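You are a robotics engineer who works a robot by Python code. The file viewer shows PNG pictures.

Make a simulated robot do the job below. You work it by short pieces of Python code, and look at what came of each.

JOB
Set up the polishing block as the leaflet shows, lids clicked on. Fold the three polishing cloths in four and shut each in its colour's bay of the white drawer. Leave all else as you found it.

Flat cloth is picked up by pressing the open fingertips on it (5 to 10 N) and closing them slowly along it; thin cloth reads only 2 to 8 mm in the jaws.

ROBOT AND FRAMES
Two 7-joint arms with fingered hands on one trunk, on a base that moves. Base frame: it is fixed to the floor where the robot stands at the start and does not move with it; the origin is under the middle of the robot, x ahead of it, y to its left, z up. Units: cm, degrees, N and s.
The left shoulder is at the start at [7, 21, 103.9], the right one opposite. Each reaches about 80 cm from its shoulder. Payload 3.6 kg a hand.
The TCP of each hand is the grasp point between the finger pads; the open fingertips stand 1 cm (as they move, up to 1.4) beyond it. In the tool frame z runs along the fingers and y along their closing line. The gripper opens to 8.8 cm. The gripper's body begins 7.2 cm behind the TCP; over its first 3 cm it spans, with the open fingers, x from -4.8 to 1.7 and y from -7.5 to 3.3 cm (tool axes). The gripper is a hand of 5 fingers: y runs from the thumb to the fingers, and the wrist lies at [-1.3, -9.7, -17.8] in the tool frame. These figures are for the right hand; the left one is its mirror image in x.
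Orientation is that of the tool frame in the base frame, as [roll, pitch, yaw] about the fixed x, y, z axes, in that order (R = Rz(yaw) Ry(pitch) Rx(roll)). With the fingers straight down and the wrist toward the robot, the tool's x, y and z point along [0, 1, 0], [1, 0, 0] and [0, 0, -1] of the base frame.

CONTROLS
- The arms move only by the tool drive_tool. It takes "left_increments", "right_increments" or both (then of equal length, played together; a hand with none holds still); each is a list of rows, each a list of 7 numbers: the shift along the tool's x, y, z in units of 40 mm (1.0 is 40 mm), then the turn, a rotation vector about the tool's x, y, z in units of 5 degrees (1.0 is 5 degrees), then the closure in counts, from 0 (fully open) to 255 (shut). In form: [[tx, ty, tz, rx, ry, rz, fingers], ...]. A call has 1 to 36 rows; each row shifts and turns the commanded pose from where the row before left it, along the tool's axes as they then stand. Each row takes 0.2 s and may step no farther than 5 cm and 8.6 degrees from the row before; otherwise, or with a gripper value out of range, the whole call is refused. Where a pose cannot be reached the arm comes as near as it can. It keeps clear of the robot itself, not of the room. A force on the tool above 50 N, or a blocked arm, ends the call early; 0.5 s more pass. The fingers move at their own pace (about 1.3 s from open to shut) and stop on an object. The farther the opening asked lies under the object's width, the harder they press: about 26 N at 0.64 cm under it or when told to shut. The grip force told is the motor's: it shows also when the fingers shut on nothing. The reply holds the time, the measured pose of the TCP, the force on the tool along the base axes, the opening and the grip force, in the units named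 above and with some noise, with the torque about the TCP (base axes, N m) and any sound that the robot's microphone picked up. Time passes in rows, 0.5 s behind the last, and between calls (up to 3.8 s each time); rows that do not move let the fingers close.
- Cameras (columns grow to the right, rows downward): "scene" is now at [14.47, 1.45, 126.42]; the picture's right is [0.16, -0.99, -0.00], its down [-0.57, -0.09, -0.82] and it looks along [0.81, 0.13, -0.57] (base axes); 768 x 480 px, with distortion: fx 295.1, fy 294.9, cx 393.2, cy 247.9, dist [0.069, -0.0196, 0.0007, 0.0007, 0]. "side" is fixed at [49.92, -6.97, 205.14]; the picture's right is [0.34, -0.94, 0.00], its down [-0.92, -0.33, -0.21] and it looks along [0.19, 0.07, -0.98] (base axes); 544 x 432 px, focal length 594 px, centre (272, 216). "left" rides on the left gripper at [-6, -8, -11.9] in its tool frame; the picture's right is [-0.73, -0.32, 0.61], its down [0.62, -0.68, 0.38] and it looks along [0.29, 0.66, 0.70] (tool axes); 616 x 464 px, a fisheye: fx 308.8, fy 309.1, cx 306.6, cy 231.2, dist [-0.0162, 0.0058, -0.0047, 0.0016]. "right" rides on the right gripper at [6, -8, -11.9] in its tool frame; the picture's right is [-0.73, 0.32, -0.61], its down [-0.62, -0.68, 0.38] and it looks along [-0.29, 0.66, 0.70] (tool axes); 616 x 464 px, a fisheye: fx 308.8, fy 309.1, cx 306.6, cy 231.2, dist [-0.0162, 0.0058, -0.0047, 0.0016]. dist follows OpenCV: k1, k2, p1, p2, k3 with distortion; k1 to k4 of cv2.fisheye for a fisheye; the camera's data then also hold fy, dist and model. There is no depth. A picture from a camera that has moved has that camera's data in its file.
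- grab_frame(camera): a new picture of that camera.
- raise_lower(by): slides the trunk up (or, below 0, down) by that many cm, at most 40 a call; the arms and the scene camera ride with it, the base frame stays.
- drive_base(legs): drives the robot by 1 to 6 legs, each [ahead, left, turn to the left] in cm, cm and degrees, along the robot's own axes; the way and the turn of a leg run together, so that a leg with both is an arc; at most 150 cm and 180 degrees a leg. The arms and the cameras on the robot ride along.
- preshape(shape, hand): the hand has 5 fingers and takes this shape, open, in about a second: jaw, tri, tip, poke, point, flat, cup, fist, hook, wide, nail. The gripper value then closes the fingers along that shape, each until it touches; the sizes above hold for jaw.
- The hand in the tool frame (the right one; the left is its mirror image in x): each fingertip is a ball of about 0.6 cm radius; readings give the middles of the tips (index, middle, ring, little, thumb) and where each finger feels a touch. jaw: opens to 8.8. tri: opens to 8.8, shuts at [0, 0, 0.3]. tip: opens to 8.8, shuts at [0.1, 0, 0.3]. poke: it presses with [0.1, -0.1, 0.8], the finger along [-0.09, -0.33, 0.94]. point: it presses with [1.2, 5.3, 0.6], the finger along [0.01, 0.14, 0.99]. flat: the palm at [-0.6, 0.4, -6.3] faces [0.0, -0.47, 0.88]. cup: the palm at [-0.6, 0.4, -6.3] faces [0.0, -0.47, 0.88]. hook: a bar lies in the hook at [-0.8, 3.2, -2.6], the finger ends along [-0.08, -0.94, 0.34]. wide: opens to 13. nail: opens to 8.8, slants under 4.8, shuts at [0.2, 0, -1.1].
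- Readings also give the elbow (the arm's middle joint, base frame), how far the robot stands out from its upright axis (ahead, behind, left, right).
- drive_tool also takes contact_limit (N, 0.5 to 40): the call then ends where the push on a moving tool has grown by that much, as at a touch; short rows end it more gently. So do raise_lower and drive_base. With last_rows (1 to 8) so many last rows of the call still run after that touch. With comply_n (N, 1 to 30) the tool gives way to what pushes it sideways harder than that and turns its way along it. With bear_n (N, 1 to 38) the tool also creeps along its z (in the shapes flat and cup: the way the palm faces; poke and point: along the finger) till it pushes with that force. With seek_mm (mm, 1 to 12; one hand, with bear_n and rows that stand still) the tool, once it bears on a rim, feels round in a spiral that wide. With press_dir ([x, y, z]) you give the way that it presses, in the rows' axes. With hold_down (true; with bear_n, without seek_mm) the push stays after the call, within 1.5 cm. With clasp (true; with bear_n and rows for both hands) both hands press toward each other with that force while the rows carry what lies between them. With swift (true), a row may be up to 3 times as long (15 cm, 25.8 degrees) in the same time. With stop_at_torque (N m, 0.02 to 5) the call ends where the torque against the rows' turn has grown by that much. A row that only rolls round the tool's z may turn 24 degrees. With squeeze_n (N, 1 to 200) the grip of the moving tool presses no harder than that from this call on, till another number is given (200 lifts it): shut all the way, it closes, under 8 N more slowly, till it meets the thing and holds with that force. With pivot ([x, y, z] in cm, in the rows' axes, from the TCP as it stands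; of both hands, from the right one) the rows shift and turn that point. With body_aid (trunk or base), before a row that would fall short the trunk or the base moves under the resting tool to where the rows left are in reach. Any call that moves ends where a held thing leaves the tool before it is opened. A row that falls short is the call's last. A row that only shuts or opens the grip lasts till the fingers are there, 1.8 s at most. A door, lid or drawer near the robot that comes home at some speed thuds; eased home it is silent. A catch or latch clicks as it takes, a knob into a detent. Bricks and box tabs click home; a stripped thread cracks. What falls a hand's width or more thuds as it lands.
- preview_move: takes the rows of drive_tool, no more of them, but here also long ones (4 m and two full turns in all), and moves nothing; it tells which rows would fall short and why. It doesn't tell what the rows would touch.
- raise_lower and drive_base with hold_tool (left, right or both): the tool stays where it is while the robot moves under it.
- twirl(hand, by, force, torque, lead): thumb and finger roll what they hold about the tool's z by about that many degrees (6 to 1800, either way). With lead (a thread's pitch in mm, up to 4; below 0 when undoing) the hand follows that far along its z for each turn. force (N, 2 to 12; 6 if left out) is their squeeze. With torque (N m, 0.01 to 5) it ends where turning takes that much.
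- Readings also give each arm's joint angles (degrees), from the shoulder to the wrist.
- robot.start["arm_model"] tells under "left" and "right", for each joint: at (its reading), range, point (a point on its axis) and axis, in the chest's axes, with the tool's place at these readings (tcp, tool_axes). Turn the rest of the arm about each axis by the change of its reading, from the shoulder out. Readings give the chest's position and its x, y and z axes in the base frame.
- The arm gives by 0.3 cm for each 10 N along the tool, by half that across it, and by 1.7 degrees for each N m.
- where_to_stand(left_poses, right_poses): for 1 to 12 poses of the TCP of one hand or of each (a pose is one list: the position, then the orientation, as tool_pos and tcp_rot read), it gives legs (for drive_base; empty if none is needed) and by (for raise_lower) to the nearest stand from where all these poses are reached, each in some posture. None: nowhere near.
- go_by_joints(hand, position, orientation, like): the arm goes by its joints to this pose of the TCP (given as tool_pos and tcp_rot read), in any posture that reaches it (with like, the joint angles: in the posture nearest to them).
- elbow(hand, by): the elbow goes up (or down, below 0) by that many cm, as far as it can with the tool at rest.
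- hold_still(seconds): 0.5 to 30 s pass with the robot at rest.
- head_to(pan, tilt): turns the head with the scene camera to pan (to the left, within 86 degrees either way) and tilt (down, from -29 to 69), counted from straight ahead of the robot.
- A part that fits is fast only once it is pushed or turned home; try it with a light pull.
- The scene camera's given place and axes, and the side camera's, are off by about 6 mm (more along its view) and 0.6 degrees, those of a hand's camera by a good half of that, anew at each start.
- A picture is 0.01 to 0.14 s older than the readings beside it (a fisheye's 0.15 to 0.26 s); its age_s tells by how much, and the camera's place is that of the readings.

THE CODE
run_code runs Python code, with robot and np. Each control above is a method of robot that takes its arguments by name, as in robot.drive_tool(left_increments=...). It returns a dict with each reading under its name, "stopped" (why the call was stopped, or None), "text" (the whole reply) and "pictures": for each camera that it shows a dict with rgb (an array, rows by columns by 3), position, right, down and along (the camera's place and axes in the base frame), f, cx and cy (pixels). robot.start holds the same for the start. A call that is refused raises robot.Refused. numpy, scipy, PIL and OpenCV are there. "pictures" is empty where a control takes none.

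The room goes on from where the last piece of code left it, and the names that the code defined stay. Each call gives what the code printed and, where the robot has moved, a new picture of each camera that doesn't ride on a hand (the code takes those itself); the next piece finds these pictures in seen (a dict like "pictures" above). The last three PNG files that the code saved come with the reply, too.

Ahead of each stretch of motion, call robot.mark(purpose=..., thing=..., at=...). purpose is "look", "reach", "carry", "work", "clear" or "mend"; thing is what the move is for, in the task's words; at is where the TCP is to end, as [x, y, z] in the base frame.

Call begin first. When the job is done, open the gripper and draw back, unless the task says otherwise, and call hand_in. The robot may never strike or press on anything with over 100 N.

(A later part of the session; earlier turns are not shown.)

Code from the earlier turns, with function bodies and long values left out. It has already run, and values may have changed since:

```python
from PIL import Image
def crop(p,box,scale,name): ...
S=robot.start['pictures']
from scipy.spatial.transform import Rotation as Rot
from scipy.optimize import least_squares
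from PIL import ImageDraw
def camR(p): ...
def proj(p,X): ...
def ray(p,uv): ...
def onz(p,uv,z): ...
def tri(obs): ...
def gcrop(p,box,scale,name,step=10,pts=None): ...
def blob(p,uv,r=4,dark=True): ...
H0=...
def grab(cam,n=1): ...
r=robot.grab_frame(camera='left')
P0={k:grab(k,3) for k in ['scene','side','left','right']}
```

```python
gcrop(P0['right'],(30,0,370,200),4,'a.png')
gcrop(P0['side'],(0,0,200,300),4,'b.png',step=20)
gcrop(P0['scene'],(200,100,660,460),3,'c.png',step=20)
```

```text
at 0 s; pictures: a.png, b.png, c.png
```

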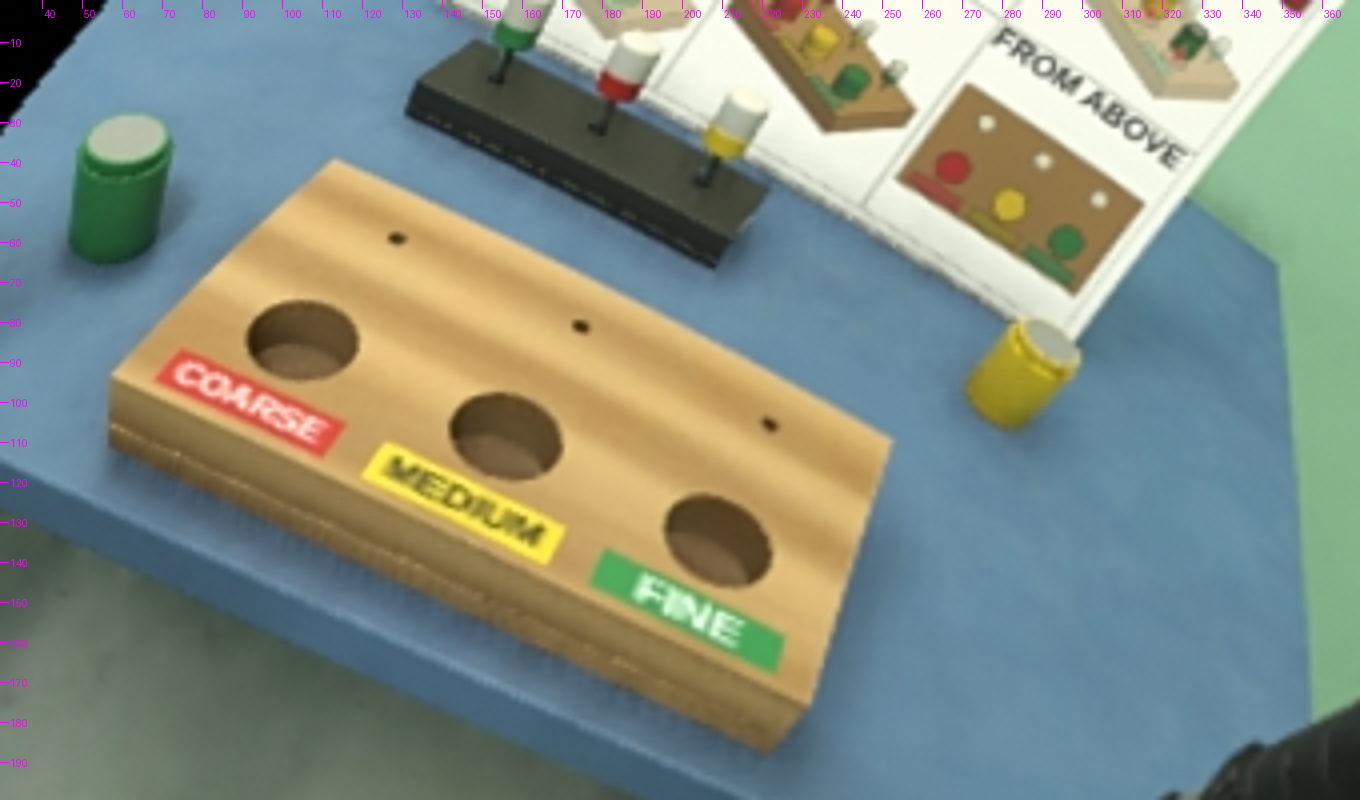

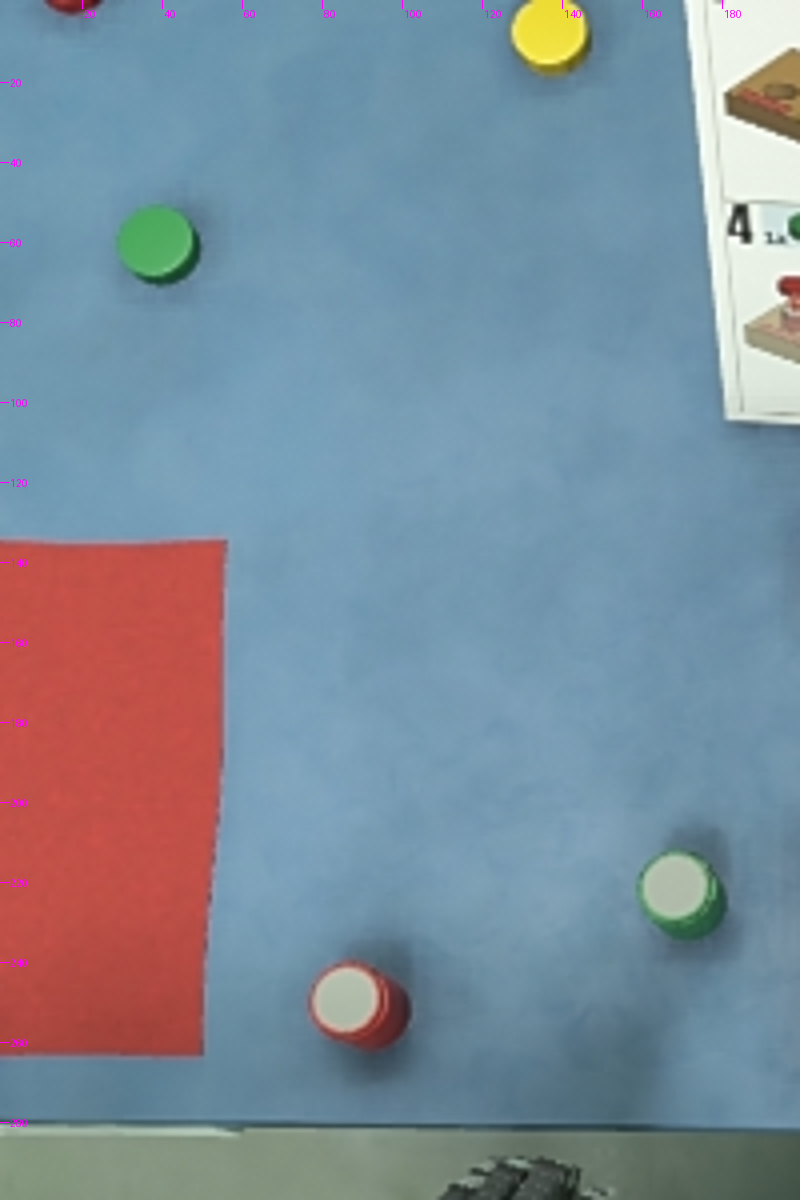

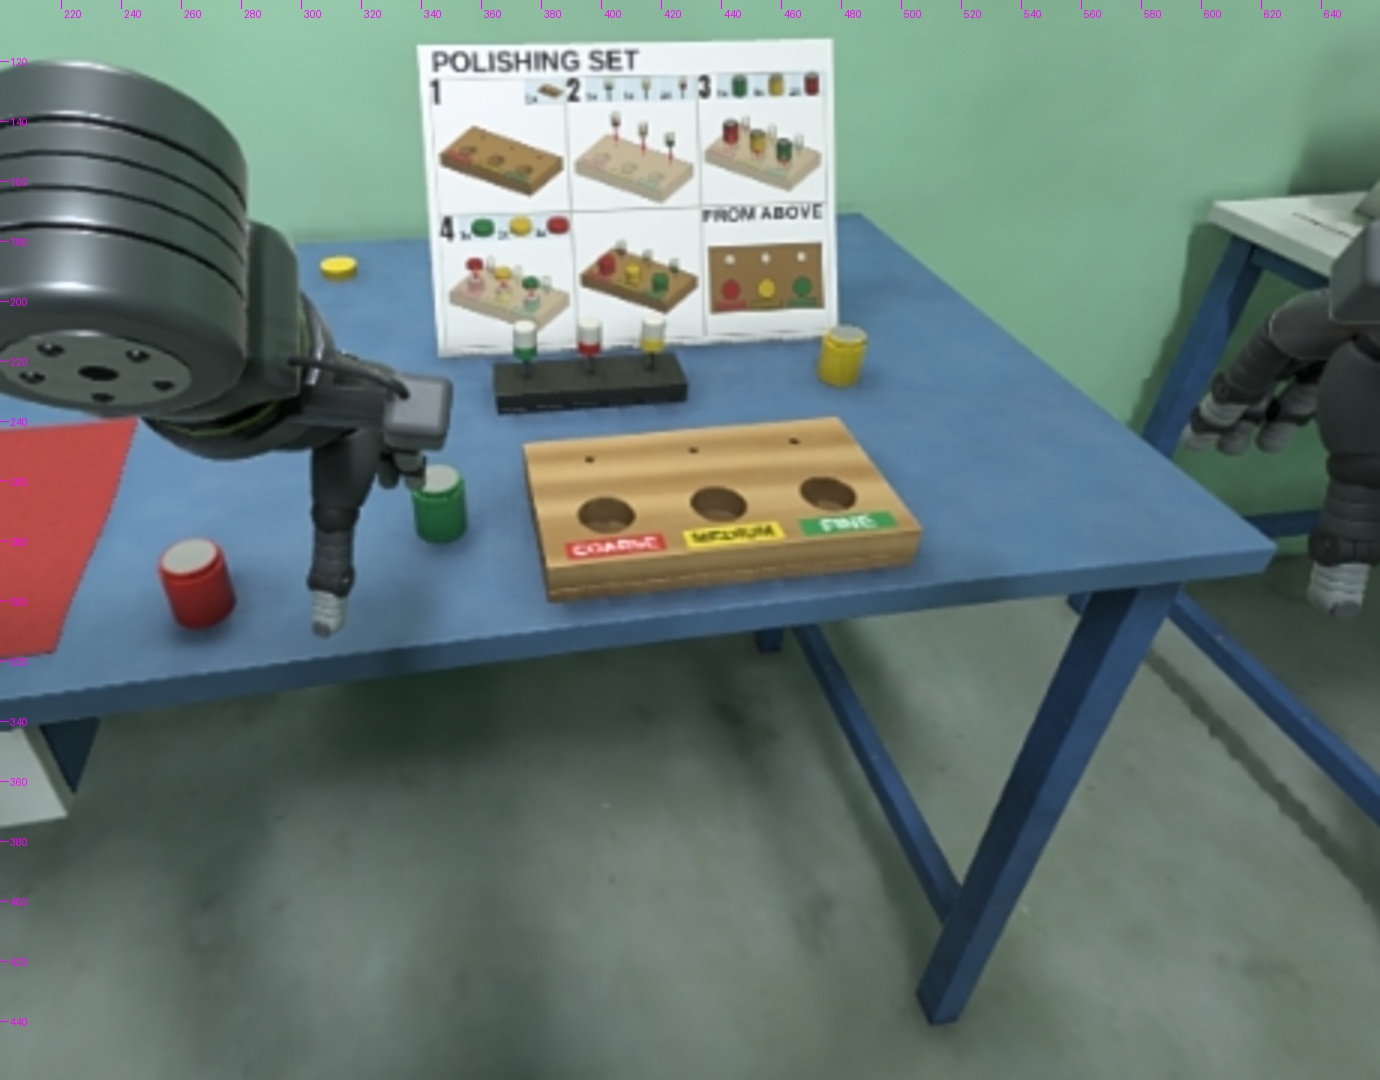

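```python
PICS={}; OBS=[]  # (pic, name, uv, sigma)
def addpic(name,p): PICS[name]=p
def addobs(pic,box,scale,d,sig=0.6):
    for n,(X,Y) in d.items():
        OBS[:]=[o for o in OBS if not(o[0]==pic and o[1]==n)]
        OBS.append((pic,n,np.array([box[0]+X/scale-.5,box[1]+Y/scale-.5]),sig))
def addraw(pic,d,sig=0.3):
    for n,uv in d.items():
        OBS[:]=[o for o in OBS if not(o[0]==pic and o[1]==n)]
        OBS.append((pic,n,np.array(uv,float),sig))
for k in P0: addpic(k+'0',P0[k]); addraw(k+'0',{f'h{i}':blob(P0[k],H0[k][i]) for i in range(3)})
addobs('side0',(150,100),5,dict(bTL=(275,485),bTR=(930,495),bBL=(260,846),bBR=(931,860),w0=(389,726),w1=(598,730),w2=(807,734),bG=(319,159),bR=(465,166),bY=(612,171),jY=(1064,213),jG=(94,607),lfBR=(1120,84),hFL=(256,265),hFR=(680,282),hBL=(265,131),hBR=(684,148)))
addobs('side0',(0,0),4,dict(jR=(346,999),lY=(549,32),lfBL=(725,420),cTR=(228,540),cBR=(203,1056)))
addobs('scene0',(330,190),7,dict(bTL=(309,408),bTR=(1046,343),bBL=(368,696),bBR=(1243,603),w0=(505,571),w1=(767,546),w2=(1022,522),bG=(315,127),bR=(466,121),bY=(615,114),jY=(1065,147),jG=(115,486),lfBL=(113,203),bbL=(369,775),bbR=(1220,688),hFL=(248,294),hFR=(696,265),hBL=(238,217),hBR=(664,194),aR=(795,46),aY=(878,43),aG=(961,39)))
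addobs('scene0',(200,100),3,dict(jR=(191,556),lY=(339,265),cTR=(138,417),cBR=(55,652),tFR=(1276,545),tBR=(860,213),lfTL=(417,45)))
addobs('left0',(230,0),5,dict(bTL=(375,747),bTR=(852,145),bBL=(749,925),bBR=(1253,173),bbL=(808,995),bbR=(1284,262),w0=(716,696),w1=(892,454),w2=(1036,256),bG=(130,560),bR=(238,428),bY=(339,307),jY=(677,43),jG=(303,985),lfBL=(52,788),lfBR=(646,90),aR=(402,172),aY=(456,117),aG=(507,65),hFL=(223,735),hFR=(524,350),hBL=(152,690),hBR=(434,341)))
addobs('left0',(0,0),2,dict(cBR=(479,777),lfTL=(269,162)),sig=1)
addobs('right0',(30,0),4,dict(bTL=(335,158),bTR=(893,441),bBL=(110,375),bBR=(810,703),bbL=(108,446),bbR=(770,754),w0=(303,340),w1=(506,436),w2=(718,541),bR=(641,43),bY=(750,101),jY=(1052,341),jG=(128,138),aR=(953,167),aY=(1009,205),aG=(1066,241),tBR=(1279,266),hFL=(417,82),hFR=(727,236),hBL=(475,41),hBR=(770,187)))
addraw('side0',dict(tFR=(467.5,284)),sig=1)
addobs('side0',(160,0),5,dict(aR=(819,468),aY=(909,474),aG=(998,480)))
CAMS=['scene','side','left','right']; CAL={k:np.zeros(6) for k in CAMS}
def corr(p,cal=None,extra=None):
    c=(cal or CAL)[p['cam']]; R=camR(p); q=dict(p)
    pos=np.array(p['position'])+R@c[:3]; R2=R@Rot.from_rotvec(np.radians(c[3:])).as_matrix()
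    if extra is not None:
        pos=pos+extra[:3]; R2=Rot.from_rotvec(np.radians(extra[3:])).as_matrix()@R2
    q['position']=pos; q['right'],q['down'],q['along']=R2.T
    return q
SAMEZ=[['h0','h1','h2','w0','w1','w2','bTL','bTR','bBL','bBR'],['bG','bR','bY'],['jY','jG','jR'],['hFL','hFR','hBL','hBR'],['bbL','bbR','tFR','tBR']]
FIXED={}  # name -> (xyz, sigma)
LM={}; EXTRA={}
def bundle(verbose=True,psig=(0.04,0.06)):
    global CAL
    names=sorted({o[1] for o in OBS if sum(1 for q in OBS if q[1]==o[1])>=2 or o[1] in FIXED})
    pics=sorted({o[0] for o in OBS})
    X0=[]
    for n in names:
        X0.append(FIXED[n][0] if n in FIXED else LM[n] if n in LM else tri([(corr(PICS[o[0]]),o[2]) for o in OBS if o[1]==n])[0])
    x0=np.concatenate([np.concatenate([CAL[k] for k in CAMS]),np.zeros(6*len(pics)),np.ravel(X0)])
    by={pc:[o for o in OBS if o[0]==pc and o[1] in names] for pc in pics}
    def unpack(x):
        return {k:x[6*i:6*i+6] for i,k in enumerate(CAMS)},{pc:x[24+6*i:30+6*i] for i,pc in enumerate(pics)},dict(zip(names,x[24+6*len(pics):].reshape(-1,3)))
    def res(x,det=False):
        cal,ex,L=unpack(x); r=[]; D=[]
        for pc in pics:
            if not by[pc]: continue
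            e=proj(corr(PICS[pc],cal,ex[pc]),[L[o[1]] for o in by[pc]])-np.array([o[2] for o in by[pc]])
            D+=[(pc,o[1],ee) for o,ee in zip(by[pc],e)]
            r.append((e/np.array([o[3] for o in by[pc]])[:,None]).ravel())
        if det: return D
        for k in CAMS:
            s=np.array([.4,.4,.7,.4,.4,.4])*(1 if k in('scene','side') else .55); r.append(cal[k]/s)
        for pc in pics:
            ps=PICS[pc].get('psig',psig); r.append(ex[pc]/np.array([ps[0]]*3+[ps[1]]*3)*(10 if PICS[pc]['cam']=='side' else 1))
        for g in SAMEZ:
            z=np.array([L[n][2] for n in g if n in L]); 
            if len(z)>1: r.append((z-z.mean())/0.02)
        for n in FIXED:
            if n in L: r.append((L[n]-FIXED[n][0])/FIXED[n][1])
        return np.concatenate(r)
    s=least_squares(res,x0,loss='soft_l1',f_scale=2.0)
    cal,ex,L=unpack(s.x); CAL=cal; LM.update(L); EXTRA.update(ex)
    cov=np.linalg.inv(s.jac.T@s.jac); sd=np.sqrt(np.diag(cov)); _,_,LS=unpack(sd)
    if verbose:
        for i,k in enumerate(CAMS): print(k,CAL[k],'+-',sd[6*i:6*i+6])
        D=res(s.x,True); print('rms',np.sqrt(np.mean([d[2]**2 for d in D])),'bad',[(d[0],d[1],d[2].round(1)) for d in D if np.abs(d[2]).max()>1.5])
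    return LS
LS=bundle()
for n in LM: print(n,LM[n],LS[n])
def pose(r,h): return np.array(r[h+'_tool_pos'],float),Rot.from_euler('xyz',r[h+'_tcp_rot'],degrees=True).as_matrix()
st=robot.start
for h,nm in [('left','a.png'),('right','b.png')]:
    p,R=pose(st,h); T=p+np.array(st[h+'_fingertips'])@R.T
    print(h,proj(P0[h],T),proj(corr(P0[h]),T))
    gcrop(P0[h],(200,170,420,420),4,nm,pts=proj(corr(P0[h]),T))
TT=np.vstack([pose(st,h)[0]+np.array(st[h+'_fingertips'])@pose(st,h)[1].T for h in ['left','right']])
gcrop(P0['scene'],(280,220,680,330),4,'c.png',pts=proj(corr(P0['scene']),TT))
```

```text
scene [-0.13 -0.06  0.22  0.4   0.14 -0.56] +- [0.22 0.22 0.28 0.18 0.18 0.15]
side [ 0.12  0.05  0.57 -0.09  0.14 -0.09] +- [0.35 0.36 0.64 0.21 0.18 0.17]
left [-0.08  0.21  0.04 -0.24  0.17 -0.04] +- [0.17 0.19 0.26 0.17 0.16 0.14]
right [0.23 0.03 0.1  0.08 0.17 0.24] +- [0.2  0.17 0.26 0.16 0.16 0.16]
rms 0.21141559280220298 bad []
aG [103.79  -7.6   87.19] [0.65 0.26 0.41]
aR [101.77  -0.3   87.14] [0.63 0.25 0.41]
aY [102.81  -3.96  87.1 ] [0.64 0.25 0.41]
bBL [58.44 10.67 85.37] [0.3  0.21 0.37]
bBR [ 67.14 -14.86  85.37] [0.36 0.22 0.37]
bG [85.24 18.04 89.52] [0.49 0.28 0.36]
bR [86.96 12.31 89.52] [0.5  0.25 0.36]
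bTL [72.68 15.54 85.37] [0.4  0.25 0.37]
bTR [ 81.36 -10.05  85.36] [0.46 0.22 0.37]
bY [88.8   6.63 89.52] [0.51 0.24 0.36]
bbL [58.5  10.68 82.01] [0.32 0.22 0.4 ]
bbR [ 67.15 -14.9   82.01] [0.37 0.23 0.4 ]
cBR [49.08 41.07 82.1 ] [0.3  0.43 0.45]
cTR [75.17 51.28 82.31] [0.47 0.53 0.51]
h0 [71.44  9.85 85.37] [0.38 0.22 0.37]
h1 [74.15  1.78 85.37] [0.4  0.2  0.37]
h2 [76.86 -6.28 85.37] [0.42 0.21 0.37]
hBL [87.22 21.75 84.13] [0.52 0.31 0.4 ]
hBR [92.63  4.68 84.14] [0.55 0.24 0.4 ]
hFL [81.49 19.97 84.13] [0.47 0.29 0.4 ]
hFR [86.9   2.96 84.14] [0.51 0.23 0.4 ]
jG [65.11 20.18 86.86] [0.35 0.27 0.37]
jR [54.17 33.6  86.86] [0.31 0.35 0.37]
jY [ 94.31 -11.47  86.86] [0.56 0.25 0.37]
lY [108.65  46.01  83.31] [0.76 0.54 0.58]
lfBL [90.74 28.37 82.41] [0.57 0.36 0.46]
lfBR [102.48 -11.97  82.43] [0.66 0.28 0.47]
lfTL [105.08  32.44 108.62] [2.04 0.76 0.43]
tBR [141.93 -17.91  82.01] [1.21 0.39 0.4 ]
tFR [ 74.32 -41.44  82.01] [0.45 0.4  0.4 ]
w0 [64.77  7.57 85.36] [0.34 0.21 0.37]
w1 [67.48 -0.48 85.36] [0.36 0.2  0.37]
w2 [70.2  -8.53 85.36] [0.38 0.21 0.37]
left [[291.6  220.63]
 [276.6  233.86]
 [258.69 244.1 ]
 [227.89 250.78]
 [353.62 377.75]] [[291.95 215.84]
 [276.86 229.2 ]
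 [258.86 239.52]
 [227.97 246.11]
 [354.79 372.72]]
right [[321.37 218.03]
 [338.06 233.48]
 [356.05 245.15]
 [388.78 252.06]
 [262.53 379.82]] [[316.55 217.74]
 [333.55 233.23]
 [351.77 244.91]
 [384.72 251.71]
 [256.51 380.56]]
at 0 s; pictures: a.png, b.png, c.png
```

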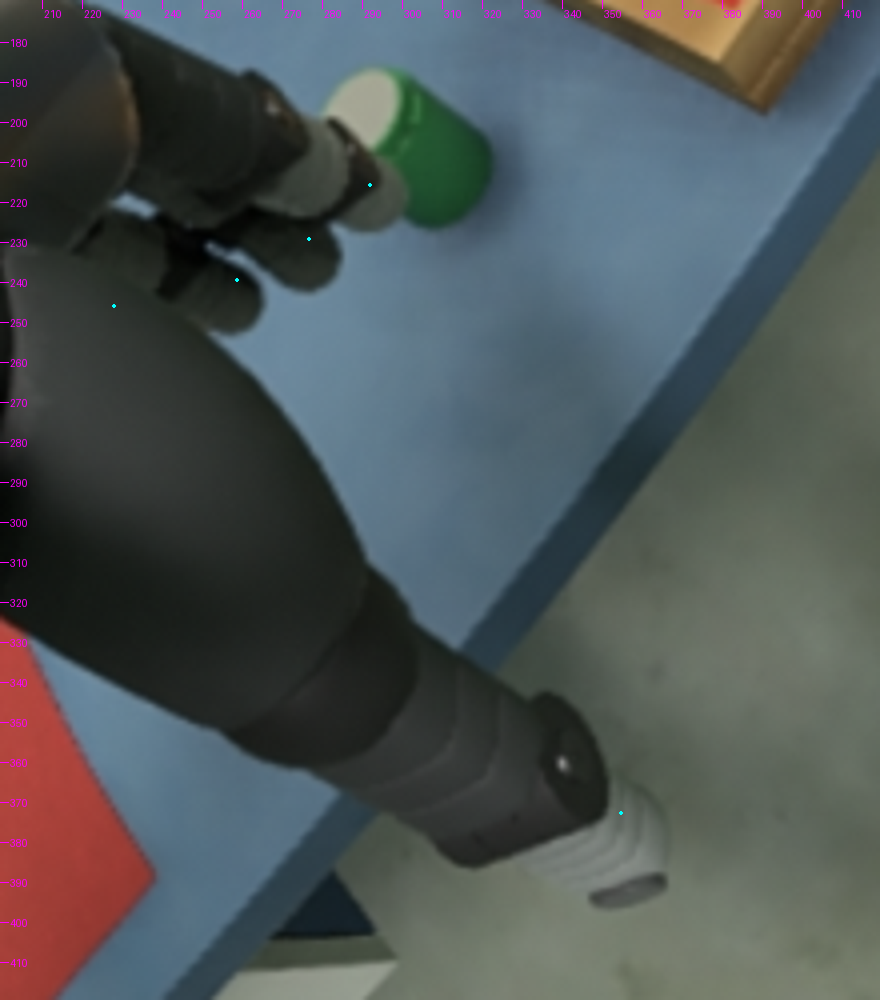

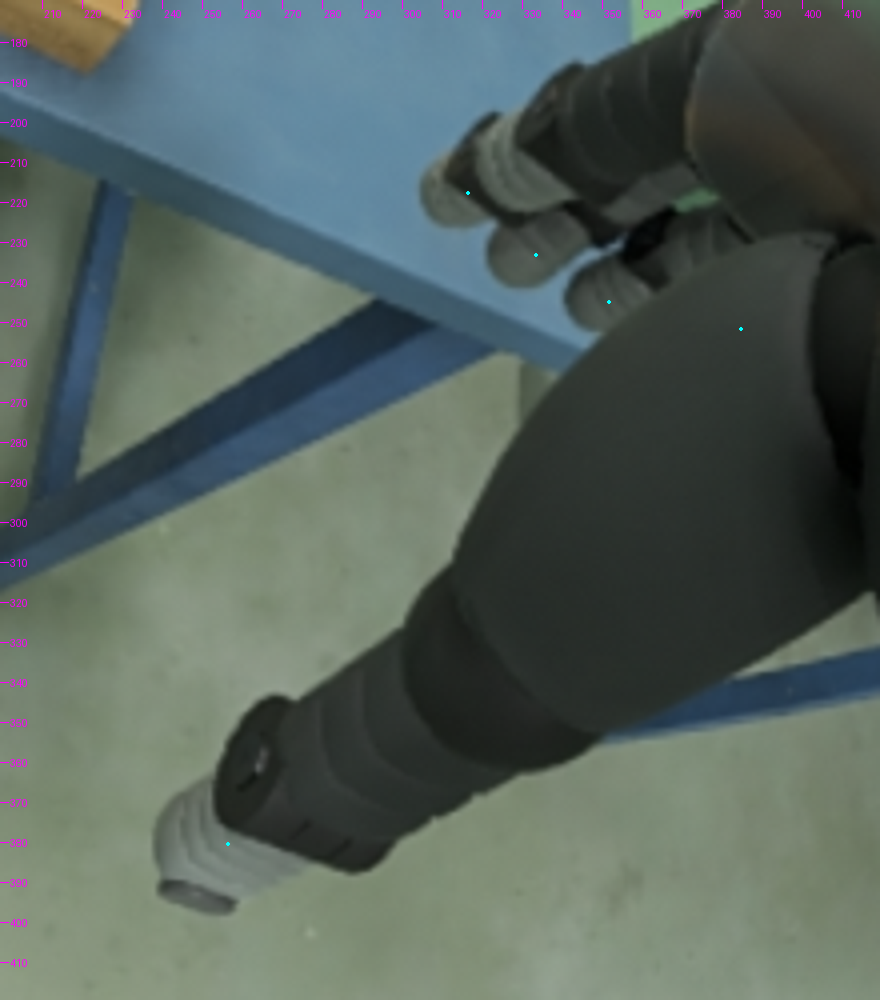

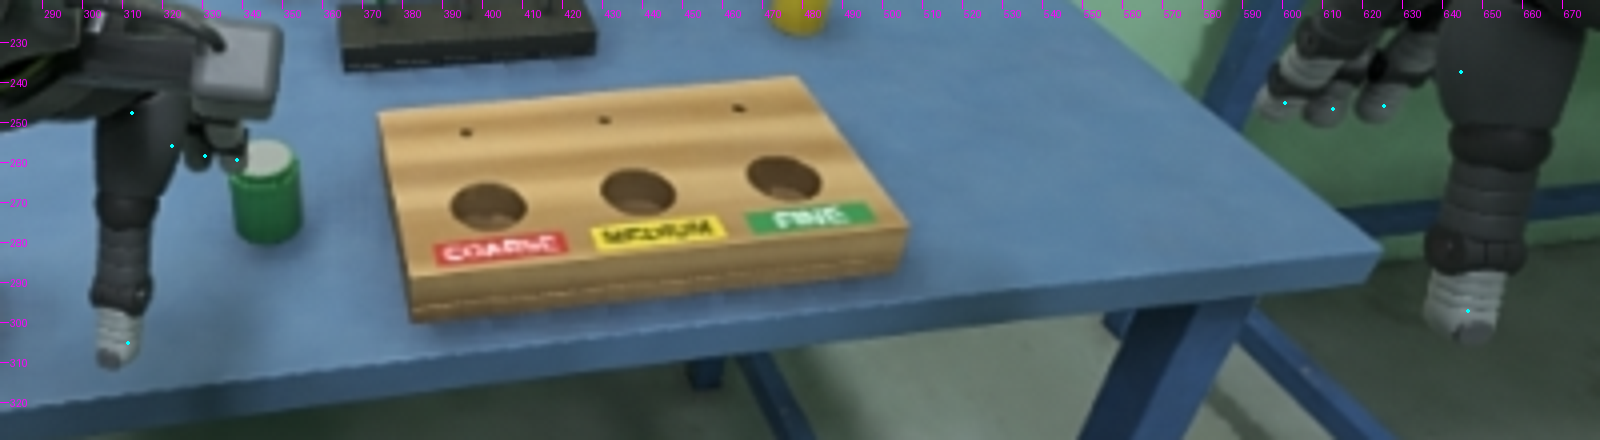

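```python
tipsR=np.array([[0.47,4.9,0.2],[-0.95,5.0,0.3],[-2.29,5.02,0],[-3.6,4.8,-1.6],[0,-5,0.1]])
for h in ['left','right']:
    p,R=pose(st,h); T=p+(tipsR*[(-1 if h=='left' else 1),1,1])@R.T
    for i in [0,1,2,4]: FIXED[f'{h}tip{i}']=(T[i],0.04 if i<4 else 0.1)
addobs('left0',(200,170),4,dict(lefttip0=(369,194),lefttip1=(303,254),lefttip2=(226,297)),sig=0.8)
addobs('left0',(200,170),4,dict(lefttip4=(612,845)),sig=2.5)
addobs('right0',(200,170),4,dict(righttip0=(458,188),righttip1=(525,250),righttip2=(602,293)),sig=0.8)
addobs('right0',(200,170),4,dict(righttip4=(210,850)),sig=2.5)
addraw('scene0',dict(righttip0=(598.5,245),righttip1=(610.3,246.5),righttip2=(622.5,245.5),lefttip0=(337.5,259.5),lefttip1=(328.7,258.7)),sig=0.7)
addraw('scene0',dict(righttip4=(645,298.5),lefttip4=(309,305.5)),sig=1.2)
LS=bundle()
for n in LM: print(n,LM[n],LS[n])
sd=corr(P0['side'])
e=onz(sd,[(10,279.8),(200,282),(467,284)],LM['tFR'][2]); print(e, np.degrees(np.arctan2(*(e[2]-e[0])[[0,1]]*[1,-1])))
print('lidG',onz(sd,(38.5,59.8),83.3),'lidR',onz(sd,(17,-7.5),83.3),'lidY',onz(sd,(136.8,7.5),83.3))
```

```text
scene [ 0.13 -0.04  0.24  0.43  0.2  -0.47] +- [0.14 0.13 0.09 0.15 0.15 0.11]
side [ 0.25  0.05  0.41 -0.06  0.25  0.03] +- [0.36 0.35 0.39 0.19 0.17 0.14]
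left [ 0.02 -0.01  0.14 -0.15  0.26  0.04] +- [0.07 0.07 0.15 0.14 0.15 0.11]
right [ 0.37  0.12  0.28 -0.    0.28  0.34] +- [0.07 0.07 0.16 0.14 0.15 0.11]
rms 0.24492174530887065 bad []
aG [104.07  -8.01  87.09] [0.45 0.13 0.26]
aR [102.06  -0.68  87.04] [0.44 0.12 0.26]
aY [103.09  -4.36  87.  ] [0.44 0.13 0.26]
bBL [58.65 10.4  85.27] [0.19 0.08 0.2 ]
bBR [ 67.31 -15.19  85.27] [0.23 0.1  0.2 ]
bG [85.52 17.73 89.43] [0.34 0.14 0.21]
bR [87.23 11.98 89.42] [0.34 0.12 0.21]
bTL [72.92 15.25 85.27] [0.27 0.11 0.2 ]
bTR [ 81.57 -10.41  85.27] [0.3 0.1 0.2]
bY [89.07  6.29 89.42] [0.35 0.11 0.21]
bbL [58.72 10.41 81.9 ] [0.21 0.09 0.24]
bbR [ 67.32 -15.23  81.9 ] [0.25 0.11 0.24]
cBR [49.34 40.9  81.96] [0.21 0.27 0.31]
cTR [75.49 51.05 82.23] [0.35 0.34 0.38]
h0 [71.67  9.55 85.27] [0.25 0.08 0.2 ]
h1 [74.36  1.46 85.27] [0.26 0.07 0.2 ]
h2 [77.06 -6.62 85.27] [0.27 0.07 0.2 ]
hBL [87.52 21.44 84.02] [0.36 0.16 0.24]
hBR [92.91  4.32 84.02] [0.38 0.11 0.24]
hFL [81.77 19.67 84.02] [0.33 0.15 0.24]
hFR [87.16  2.61 84.03] [0.35 0.11 0.24]
jG [65.36 19.92 86.76] [0.24 0.13 0.22]
jR [54.41 33.4  86.76] [0.21 0.2  0.22]
jY [ 94.56 -11.86  86.76] [0.38 0.12 0.22]
lY [109.02  45.69  83.25] [0.56 0.34 0.45]
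lfBL [91.06 28.06 82.29] [0.4  0.2  0.31]
lfBR [102.76 -12.4   82.31] [0.46 0.16 0.33]
lfTL [105.94  32.29 108.51] [1.96 0.68 0.36]
tBR [142.37 -18.44  81.9 ] [0.99 0.27 0.24]
tFR [ 74.44 -41.86  81.9 ] [0.32 0.25 0.24]
w0 [64.98  7.29 85.27] [0.22 0.08 0.2 ]
w1 [67.68 -0.78 85.27] [0.23 0.07 0.2 ]
w2 [70.39 -8.86 85.27] [0.24 0.08 0.2 ]
lefttip0 [49.2  15.32 99.04] [0.04 0.03 0.04]
lefttip1 [49.29 16.76 98.95] [0.04 0.03 0.04]
lefttip2 [49.32 18.11 99.27] [0.04 0.04 0.04]
lefttip4 [39.25 15.79 99.18] [0.08 0.08 0.09]
righttip0 [ 51.98 -20.4  104.01] [0.04 0.03 0.04]
righttip1 [ 52.06 -21.84 103.91] [0.04 0.03 0.04]
righttip2 [ 52.1  -23.18 104.22] [0.04 0.03 0.04]
righttip4 [ 42.01 -20.93 104.11] [0.08 0.07 0.09]
[[ 43.45  47.32  81.9 ]
 [ 56.23  10.25  81.9 ]
 [ 74.44 -41.85  81.9 ]] 19.165244032002022
lidG [89.86 61.23 83.3 ] lidR [103.28  72.59  83.3 ] lidY [109.    45.68  83.3 ]
at 0 s; pictures: none, as the robot has not moved
```

```python
TH=19.1; ua=np.array([np.cos(np.radians(TH)),np.sin(np.radians(TH)),0]); ub=np.array([-ua[1],ua[0],0]); uz=np.array([0,0,1.])
def W(a,b,z): return a*ua+b*ub+z*uz
def T(X): X=np.array(X,float); return np.stack([X@ua,X@ub,X[...,2]],-1)
def Rz(d): return Rot.from_euler('z',d,degrees=True).as_matrix()
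RD=np.array([[0,1,0],[1,0,0],[0,0,-1.]]).T
def down(yaw=0,pitch=0,roll=0):
    # yaw relative to table normal; pitch>0 tips the fingers forward (toward tool +y); roll about tool y
    return Rz(TH+yaw)@RD@Rot.from_euler('x',-pitch,degrees=True).as_matrix()@Rot.from_euler('y',roll,degrees=True).as_matrix()
def eul(R): return Rot.from_matrix(R).as_euler('xyz',degrees=True)
def P6(p,R): return [float(x) for x in list(p)+list(eul(R))]
AM=robot.start['arm_model']
def fk(h,q):
    m=AM[h]; R=np.eye(3); t=np.zeros(3); pts=[]; axs=[]
    for i in range(7):
        a=np.array(m['axis'][i]); a/=np.linalg.norm(a); c=np.array(m['point'][i])
        pts.append(R@c+t); axs.append(R@a)
        Ri=Rot.from_rotvec(a*np.radians(q[i]-m['at'][i])).as_matrix()
        t=t+R@(c-Ri@c); R=R@Ri
    return R@np.array(m['tcp'])+t,R@np.array(m['tool_axes']).T,np.array(pts),np.array(axs)
def ik(h,p,R,chest,head,q0=None,margin=3):
    Rc=Rz(head); pl=Rc.T@(p-chest); Rl=Rc.T@R; rg=np.array(AM[h]['range']); lo=rg[:,0]+margin; hi=rg[:,1]-margin
    q0=np.clip(AM[h]['at'] if q0 is None else q0,lo+.1,hi-.1)
    def f(q):
        pp,RR,_,_=fk(h,q)
        return np.concatenate([pp-pl,Rot.from_matrix(RR@Rl.T).as_rotvec()*30,0.002*(q-(lo+hi)/2)])
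    s=least_squares(f,q0,bounds=(lo,hi),max_nfev=60); e=f(s.x)
    return s.x,np.linalg.norm(e[:6]),Rc@fk(h,s.x)[2][3]+chest
lids=dict(G=np.array([89.86,61.23,83.3]),R=np.array([103.28,72.59,83.3]),Y=np.array([109.,45.68,83.3]))
for n in ['h0','h1','h2','w0','w1','w2','bG','bR','bY','jG','jR','jY','cBR','cTR','lfBL','lfBR','lfTL','tFR','tBR']: print(n,T(LM[n]))
print({k:T(v) for k,v in lids.items()})
print(robot.where_to_stand(left_poses=[P6(lids['R'],down(10))]))
print(robot.where_to_stand(right_poses=[P6(LM[n],down(10)) for n in ['bG','bY','h0','h2','w1','w2','jY','jG']],left_poses=[P6(LM[n],down(-20)) for n in ['jR','w0']]))
for z in (20,25,30): print(z,onz(sd,[(165,401),(135,428),(270,425),(220,410)],z))
gcrop(P0['side'],(0,280,420,432),3,'a.png',step=20)
```

```text
h0 [ 70.85 -14.43  85.27]
h1 [ 70.75 -22.95  85.27]
h2 [ 70.65 -31.47  85.27]
w0 [ 63.79 -14.38  85.27]
w1 [ 63.7  -22.89  85.27]
w2 [ 63.61 -31.4   85.27]
bG [ 86.61 -11.23  89.43]
bR [ 86.35 -17.22  89.42]
bY [ 86.22 -23.2   89.42]
jG [68.28 -2.56 86.76]
jR [62.34 13.75 86.76]
jY [ 85.47 -42.15  86.76]
cBR [60.   22.51 81.96]
cTR [88.04 23.53 82.23]
lfBL [95.23 -3.28 82.29]
lfBR [ 93.04 -45.34  82.31]
lfTL [110.67  -4.15 108.51]
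tFR [ 56.65 -63.92  81.9 ]
tBR [128.5  -64.01  81.9 ]
{'G': array([104.95,  28.46,  83.3 ]), 'R': array([121.35,  34.8 ,  83.3 ]), 'Y': array([117.95,   7.5 ,  83.3 ])}
{'stopped': None, 'text': 'legs: [[45.0, 30.0, 0.0]]\nby: 10.0', 'legs': [[45.0, 30.0, 0.0]], 'by': 10.0, 'pictures': {}}
{'stopped': None, 'text': 'legs: [[22.5, 0.0, 0.0], [0.0, 0.0, 30.0]]\nby: 10.0', 'legs': [[22.5, 0.0, 0.0], [0.0, 0.0, 30.0]], 'by': 10.0, 'pictures': {}}
20 [[ 22.76  16.12  20.  ]
 [ 12.67  21.62  20.  ]
 [ 26.87 -15.68  20.  ]
 [ 25.87  -0.24  20.  ]]
25 [[ 23.5   15.49  25.  ]
 [ 13.68  20.84  25.  ]
 [ 27.5  -15.45  25.  ]
 [ 26.53  -0.42  25.  ]]
30 [[ 24.24  14.86  30.  ]
 [ 14.69  20.06  30.  ]
 [ 28.13 -15.22  30.  ]
 [ 27.18  -0.61  30.  ]]
at 0 s; pictures: scene, side, a.png
```

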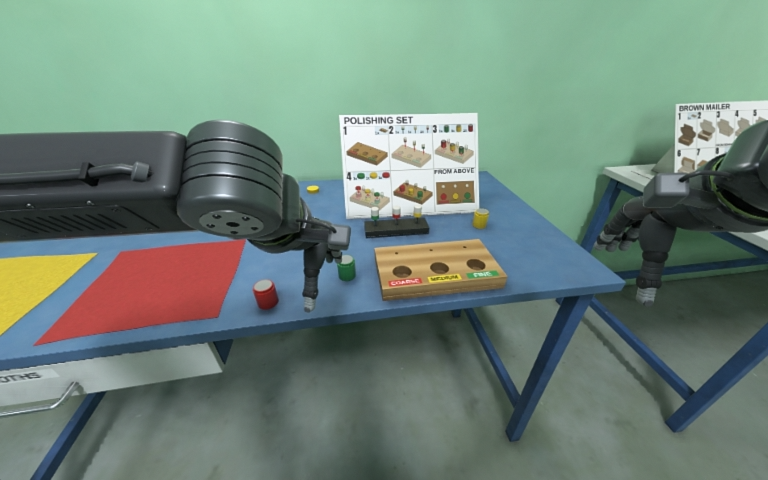

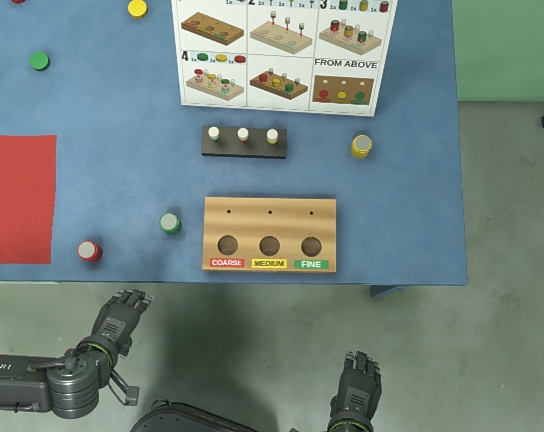

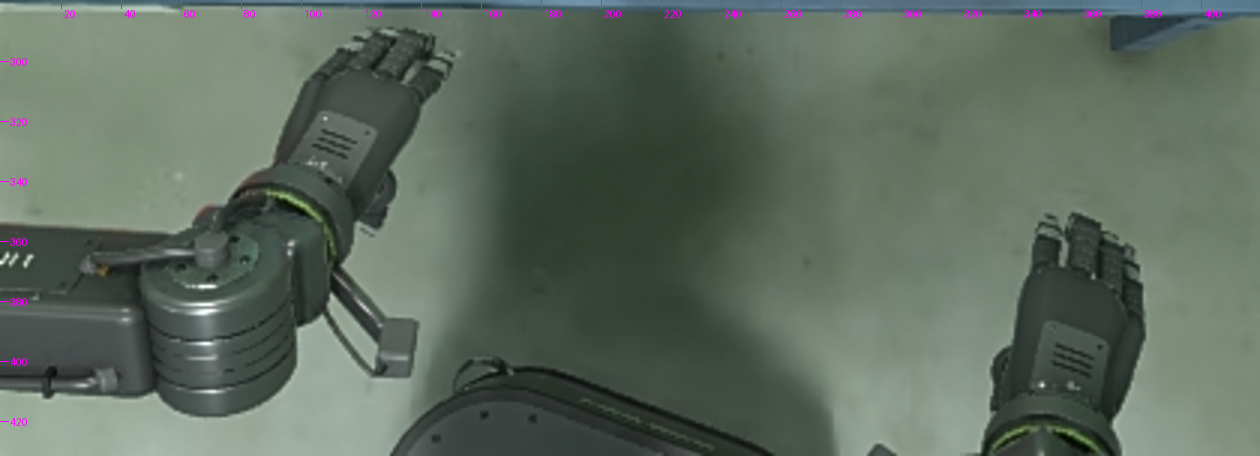

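```python
def chk(h,items,a,b,head,z,q0=None):
    ch=W(a,b,z); out=[]
    for n,p,R in items:
        q,e,el=ik(h,p,R,ch,TH+head,q0); rg=np.array(AM[h]['range']); mg=np.minimum(q-rg[:,0],rg[:,1]-q)
        out.append(f"{n}:e{e:.1f} m{mg.min():.0f}(j{mg.argmin()+1}) elz{el[2]:.0f}")
    return ' | '.join(out)
for a in (22,26):
  for z in (109,114,119):
    for yw in (0,20):
      it=[(n,LM[n]+[0,0,dz],down(yw)) for n,dz in [('bG',-1),('bY',5),('h0',5),('h2',10),('w0',2),('w2',2),('jY',-1),('jG',-1)]]
      print(a,z,yw,chk('right',it,a,-12,0,z))
for a in (22,26):
  for z in (109,114,119):
      it=[(n,LM[n]+[0,0,dz],down(-20)) for n,dz in [('jR',-1),('w0',8),('w0',1),('jG',-1)]]
      print('L',a,z,chk('left',it,a,-12,0,z))
```

```text
22 109 0 bG:e0.0 m3(j6) elz103 | bY:e0.0 m3(j6) elz107 | h0:e0.0 m3(j6) elz114 | h2:e0.0 m3(j6) elz111 | w0:e0.0 m3(j6) elz117 | w2:e0.0 m3(j6) elz107 | jY:e0.0 m11(j6) elz98 | jG:e0.0 m3(j6) elz113
22 109 20 bG:e0.0 m6(j6) elz99 | bY:e0.0 m3(j6) elz102 | h0:e0.0 m3(j6) elz106 | h2:e0.0 m3(j6) elz105 | w0:e0.0 m3(j6) elz108 | w2:e0.0 m3(j6) elz98 | jY:e0.0 m12(j6) elz97 | jG:e0.0 m3(j6) elz106
22 114 0 bG:e0.0 m3(j6) elz102 | bY:e0.0 m3(j6) elz107 | h0:e0.0 m3(j6) elz115 | h2:e0.0 m3(j6) elz112 | w0:e0.0 m3(j6) elz118 | w2:e0.0 m3(j6) elz107 | jY:e0.0 m13(j6) elz99 | jG:e0.0 m3(j6) elz114
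22 114 20 bG:e0.0 m10(j6) elz101 | bY:e0.0 m4(j6) elz103 | h0:e0.0 m3(j6) elz106 | h2:e0.0 m3(j6) elz105 | w0:e0.0 m3(j6) elz108 | w2:e0.0 m7(j6) elz100 | jY:e0.0 m18(j6) elz100 | jG:e0.0 m3(j6) elz105
22 119 0 bG:e0.0 m8(j6) elz104 | bY:e0.0 m3(j6) elz106 | h0:e0.0 m3(j6) elz116 | h2:e0.0 m3(j6) elz112 | w0:e0.0 m3(j6) elz119 | w2:e0.0 m3(j6) elz105 | jY:e0.0 m19(j6) elz102 | jG:e0.0 m3(j6) elz114
22 119 20 bG:e0.0 m18(j6) elz105 | bY:e0.0 m11(j6) elz106 | h0:e0.0 m6(j6) elz107 | h2:e0.0 m4(j6) elz105 | w0:e0.0 m3(j6) elz107 | w2:e0.0 m12(j4) elz103 | jY:e0.0 m24(j6) elz104 | jG:e0.0 m3(j6) elz104
26 109 0 bG:e0.0 m3(j6) elz106 | bY:e0.0 m3(j6) elz109 | h0:e0.0 m3(j6) elz117 | h2:e0.0 m3(j6) elz113 | w0:e0.0 m3(j6) elz120 | w2:e3.5 m3(j4) elz108 | jY:e0.0 m7(j6) elz97 | jG:e0.0 m3(j6) elz116
26 109 20 bG:e0.0 m3(j6) elz99 | bY:e0.0 m3(j6) elz103 | h0:e0.0 m3(j6) elz108 | h2:e0.0 m3(j6) elz105 | w0:e0.0 m3(j6) elz111 | w2:e2.4 m3(j4) elz98 | jY:e0.0 m12(j6) elz97 | jG:e0.0 m3(j6) elz109
26 114 0 bG:e0.0 m3(j6) elz106 | bY:e0.0 m3(j6) elz109 | h0:e0.0 m3(j6) elz118 | h2:e0.0 m3(j6) elz114 | w0:e0.0 m3(j6) elz121 | w2:e2.3 m3(j4) elz108 | jY:e0.0 m16(j6) elz101 | jG:e0.0 m3(j6) elz117
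26 114 20 bG:e0.0 m9(j6) elz102 | bY:e0.0 m7(j6) elz105 | h0:e0.0 m3(j6) elz109 | h2:e0.0 m3(j6) elz105 | w0:e0.0 m3(j6) elz112 | w2:e1.2 m3(j4) elz100 | jY:e0.0 m18(j6) elz100 | jG:e0.0 m3(j6) elz109
26 119 0 bG:e0.0 m3(j6) elz104 | bY:e0.0 m3(j6) elz109 | h0:e0.0 m3(j6) elz119 | h2:e0.0 m3(j6) elz114 | w0:e0.0 m3(j6) elz122 | w2:e0.1 m3(j4) elz108 | jY:e0.0 m20(j6) elz103 | jG:e0.0 m3(j6) elz117
26 119 20 bG:e0.0 m12(j6) elz103 | bY:e0.0 m8(j6) elz106 | h0:e0.0 m3(j6) elz108 | h2:e0.0 m6(j6) elz107 | w0:e0.0 m3(j6) elz111 | w2:e0.0 m5(j4) elz105 | jY:e0.0 m22(j6) elz102 | jG:e0.0 m3(j6) elz108
L 22 109 jR:e0.0 m6(j4) elz104 | w0:e0.0 m3(j6) elz115 | w0:e0.0 m3(j6) elz109 | jG:e0.0 m3(j6) elz100
L 22 114 jR:e0.0 m10(j4) elz107 | w0:e0.0 m3(j6) elz115 | w0:e0.0 m3(j6) elz109 | jG:e0.0 m3(j6) elz99
L 22 119 jR:e0.0 m14(j4) elz109 | w0:e0.0 m3(j6) elz116 | w0:e0.0 m3(j6) elz108 | jG:e0.0 m6(j6) elz99
L 26 109 jR:e1.7 m3(j4) elz109 | w0:e0.0 m3(j6) elz117 | w0:e0.0 m3(j6) elz112 | jG:e0.0 m3(j6) elz102
L 26 114 jR:e0.3 m3(j4) elz112 | w0:e0.0 m3(j6) elz119 | w0:e0.0 m3(j6) elz113 | jG:e0.0 m3(j6) elz101
L 26 119 jR:e0.0 m7(j4) elz113 | w0:e0.0 m3(j6) elz120 | w0:e0.0 m3(j6) elz112 | jG:e0.0 m4(j6) elz100
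at 0 s; pictures: none, as the robot has not moved
```

```python
LAST=dict(robot.start)
def keep(r):
    for k,v in r.items():
        if k not in('pictures',): LAST[k]=v
    return r
def show(r,hs=('left','right'),tips=False):
    print('t',r.get('time'),'stopped',r['stopped'])
    for h in hs:
        if h+'_tool_pos' not in r: continue
        p,R=pose(r,h); e=Rot.from_matrix((Rz(TH)@RD).T@R).as_rotvec(degrees=True)
        print(' ',h,'T',T(p),'rot',e.round(1),'F',T(r[h+'_ft_force']),'M',T(r[h+'_ft_torque']),'w',r[h+'_grip_width'],'gf',r[h+'_grip_force'],'q',r[h+'_joint angles'])
        if tips: print('   tips',r[h+'_fingertips'])
    known=('time','left_','right_','trunk travel','robot x','stands out','chest','head pan')
    for l in r['text'].split('\n'):
        if (not l.startswith(known)) or 'touch' in l or 'mean' in l: print('  >',l)
def leg_to(a,b,head):
    x,y,hd=LAST['robot x, y, heading']; d=W(a,b,0)-np.array([x,y,0]); th=TH+head-hd
    v=Rz(-hd-th/2)@d/np.sinc(np.radians(th/2)/np.pi)
    return [float(v[0]),float(v[1]),float(th)]
robot.mark(purpose='reach',thing='red bob',at=[float(x) for x in LM['bR']])
r=keep(robot.raise_lower(by=18,hold_tool='both')); show(r)
lg=leg_to(21,-10,0); print(lg)
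r=keep(robot.drive_base(legs=[lg])); print(r['text']); print(T(r['robot x, y, heading']))
r=keep(robot.preshape(shape='tri',hand='right')); show(r,tips=True)
```

```text
t 3.1 stopped None
  left T [46.94  0.32 99.2 ] rot [ 0.2  0.  19. ] F [-0.31  0.32 -0.3 ] M [ 0.    0.03 -0.01] w 8.76 gf 0.0 q [104.7, 53.4, -116.7, 135.7, 46.7, -71.5, 93.1]
  right T [ 37.63 -35.21 104.11] rot [ 0.2  0.  19.2] F [ 0.57  0.12 -0.1 ] M [ 0.02 -0.03  0.06] w 8.75 gf 0.1 q [114.1, 62.4, -116.6, 130.9, 58.5, -66.7, 76.6]
[22.425499133585518, -6.480666314642437, 19.0]
time: 5.6
left_tool_pos: [61.11, 26.55, 99.27]
left_tcp_rot: [-179.8, 0.2, 108.9]
left_ft_force: [0.0, -0.4, -0.5]
left_ft_torque: [-0.01, 0.02, 0.0]
left_grip_width: 8.76
left_grip_force: 0.0
left_shape: jaw
left_fingertips: [[-0.36, 4.85, 0.18], [0.98, 4.96, 0.27], [2.28, 5.03, -0.04], [3.55, 4.76, -1.59], [-0.02, -5.0, 0.16]]
left_joint angles: [104.8, 53.4, -116.6, 135.6, 46.9, -71.4, 92.9]
left_elbow: [35.75, 47.8, 125.54]
right_tool_pos: [75.52, -7.46, 104.22]
right_tcp_rot: [-179.8, 0.0, 108.7]
right_ft_force: [0.2, 0.1, 0.1]
right_ft_torque: [0.01, 0.0, -0.03]
right_grip_width: 8.75
right_grip_force: 0.0
right_shape: jaw
right_fingertips: [[0.56, 4.93, 0.2], [-0.95, 5.03, 0.32], [-2.29, 5.02, 0.02], [-3.66, 4.8, -1.58], [0.0, -4.99, 0.07]]
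right_joint angles: [114.2, 62.4, -116.5, 131.0, 58.7, -66.8, 76.5]
right_elbow: [60.63, -39.92, 127.59]
trunk travel left (down, up): [-75.3, 18.7]
robot x, y, heading: [24.23, -2.71, 18.6]
stands out: [53.6, 26.7, 51.2, 54.0]
chest position: [24.62, -2.62, 121.67]
chest axes: [[0.9471, 0.321, -0.0035], [-0.321, 0.9471, 0.0003], [0.0034, 0.0008, 1.0]]
head pan, tilt: [9.1, 34.9]
[ 22.01 -10.49  18.6 ]
t 6.5 stopped None
  left T [66.16  4.93 99.39] rot [ 0.1 -0.2  0.2] F [ 0.35 -0.23  0.3 ] M [0. 0. 0.] w 8.76 gf 0.0 q [104.8, 53.5, -116.6, 135.7, 46.9, -71.5, 92.9]
   tips [[-0.36, 4.85, 0.18], [0.98, 4.96, 0.27], [2.28, 5.03, -0.04], [3.55, 4.76, -1.59], [-0.02, -5.0, 0.16]]
  right T [ 68.7  -31.66 104.05] rot [0.1 0.  0.4] F [0.01 0.63 0.9 ] M [ 0.01 -0.03  0.02] w 8.62 gf 0.1 q [114.2, 62.5, -116.5, 131.0, 58.6, -66.8, 76.6]
   tips [[0.65, 4.89, 0.22], [-0.65, 4.98, 0.24], [-2.14, -0.65, -4.04], [-3.12, -0.74, -4.59], [0.0, -4.99, 0.07]]
at 6 s; pictures: scene, side
```

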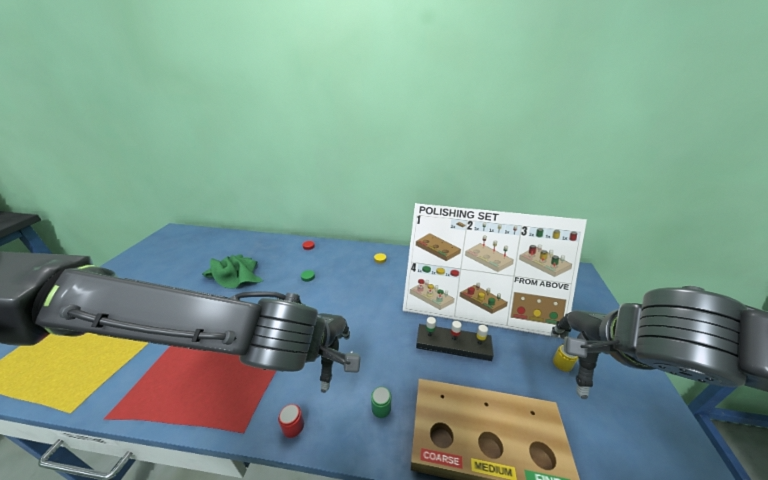

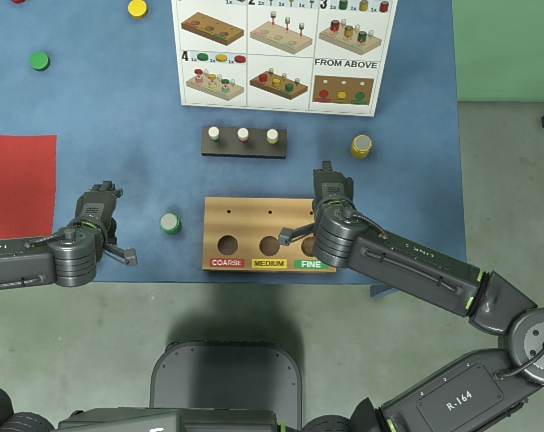

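```python
P1={k:grab(k,3) for k in ['scene','left','right']}
def pv(p,names): return proj(corr(p),[LM[n] for n in names])
NN=[n for n in LM if 'tip' not in n]
gcrop(P1['right'],(0,0,400,400),3,'a.png',step=20,pts=pv(P1['right'],NN))
gcrop(P1['left'],(216,0,616,400),3,'b.png',step=20,pts=pv(P1['left'],NN))
gcrop(P1['scene'],(270,220,600,480),4,'c.png',step=20,pts=pv(P1['scene'],NN))
```

```text
at 6 s; pictures: a.png, b.png, c.png
```

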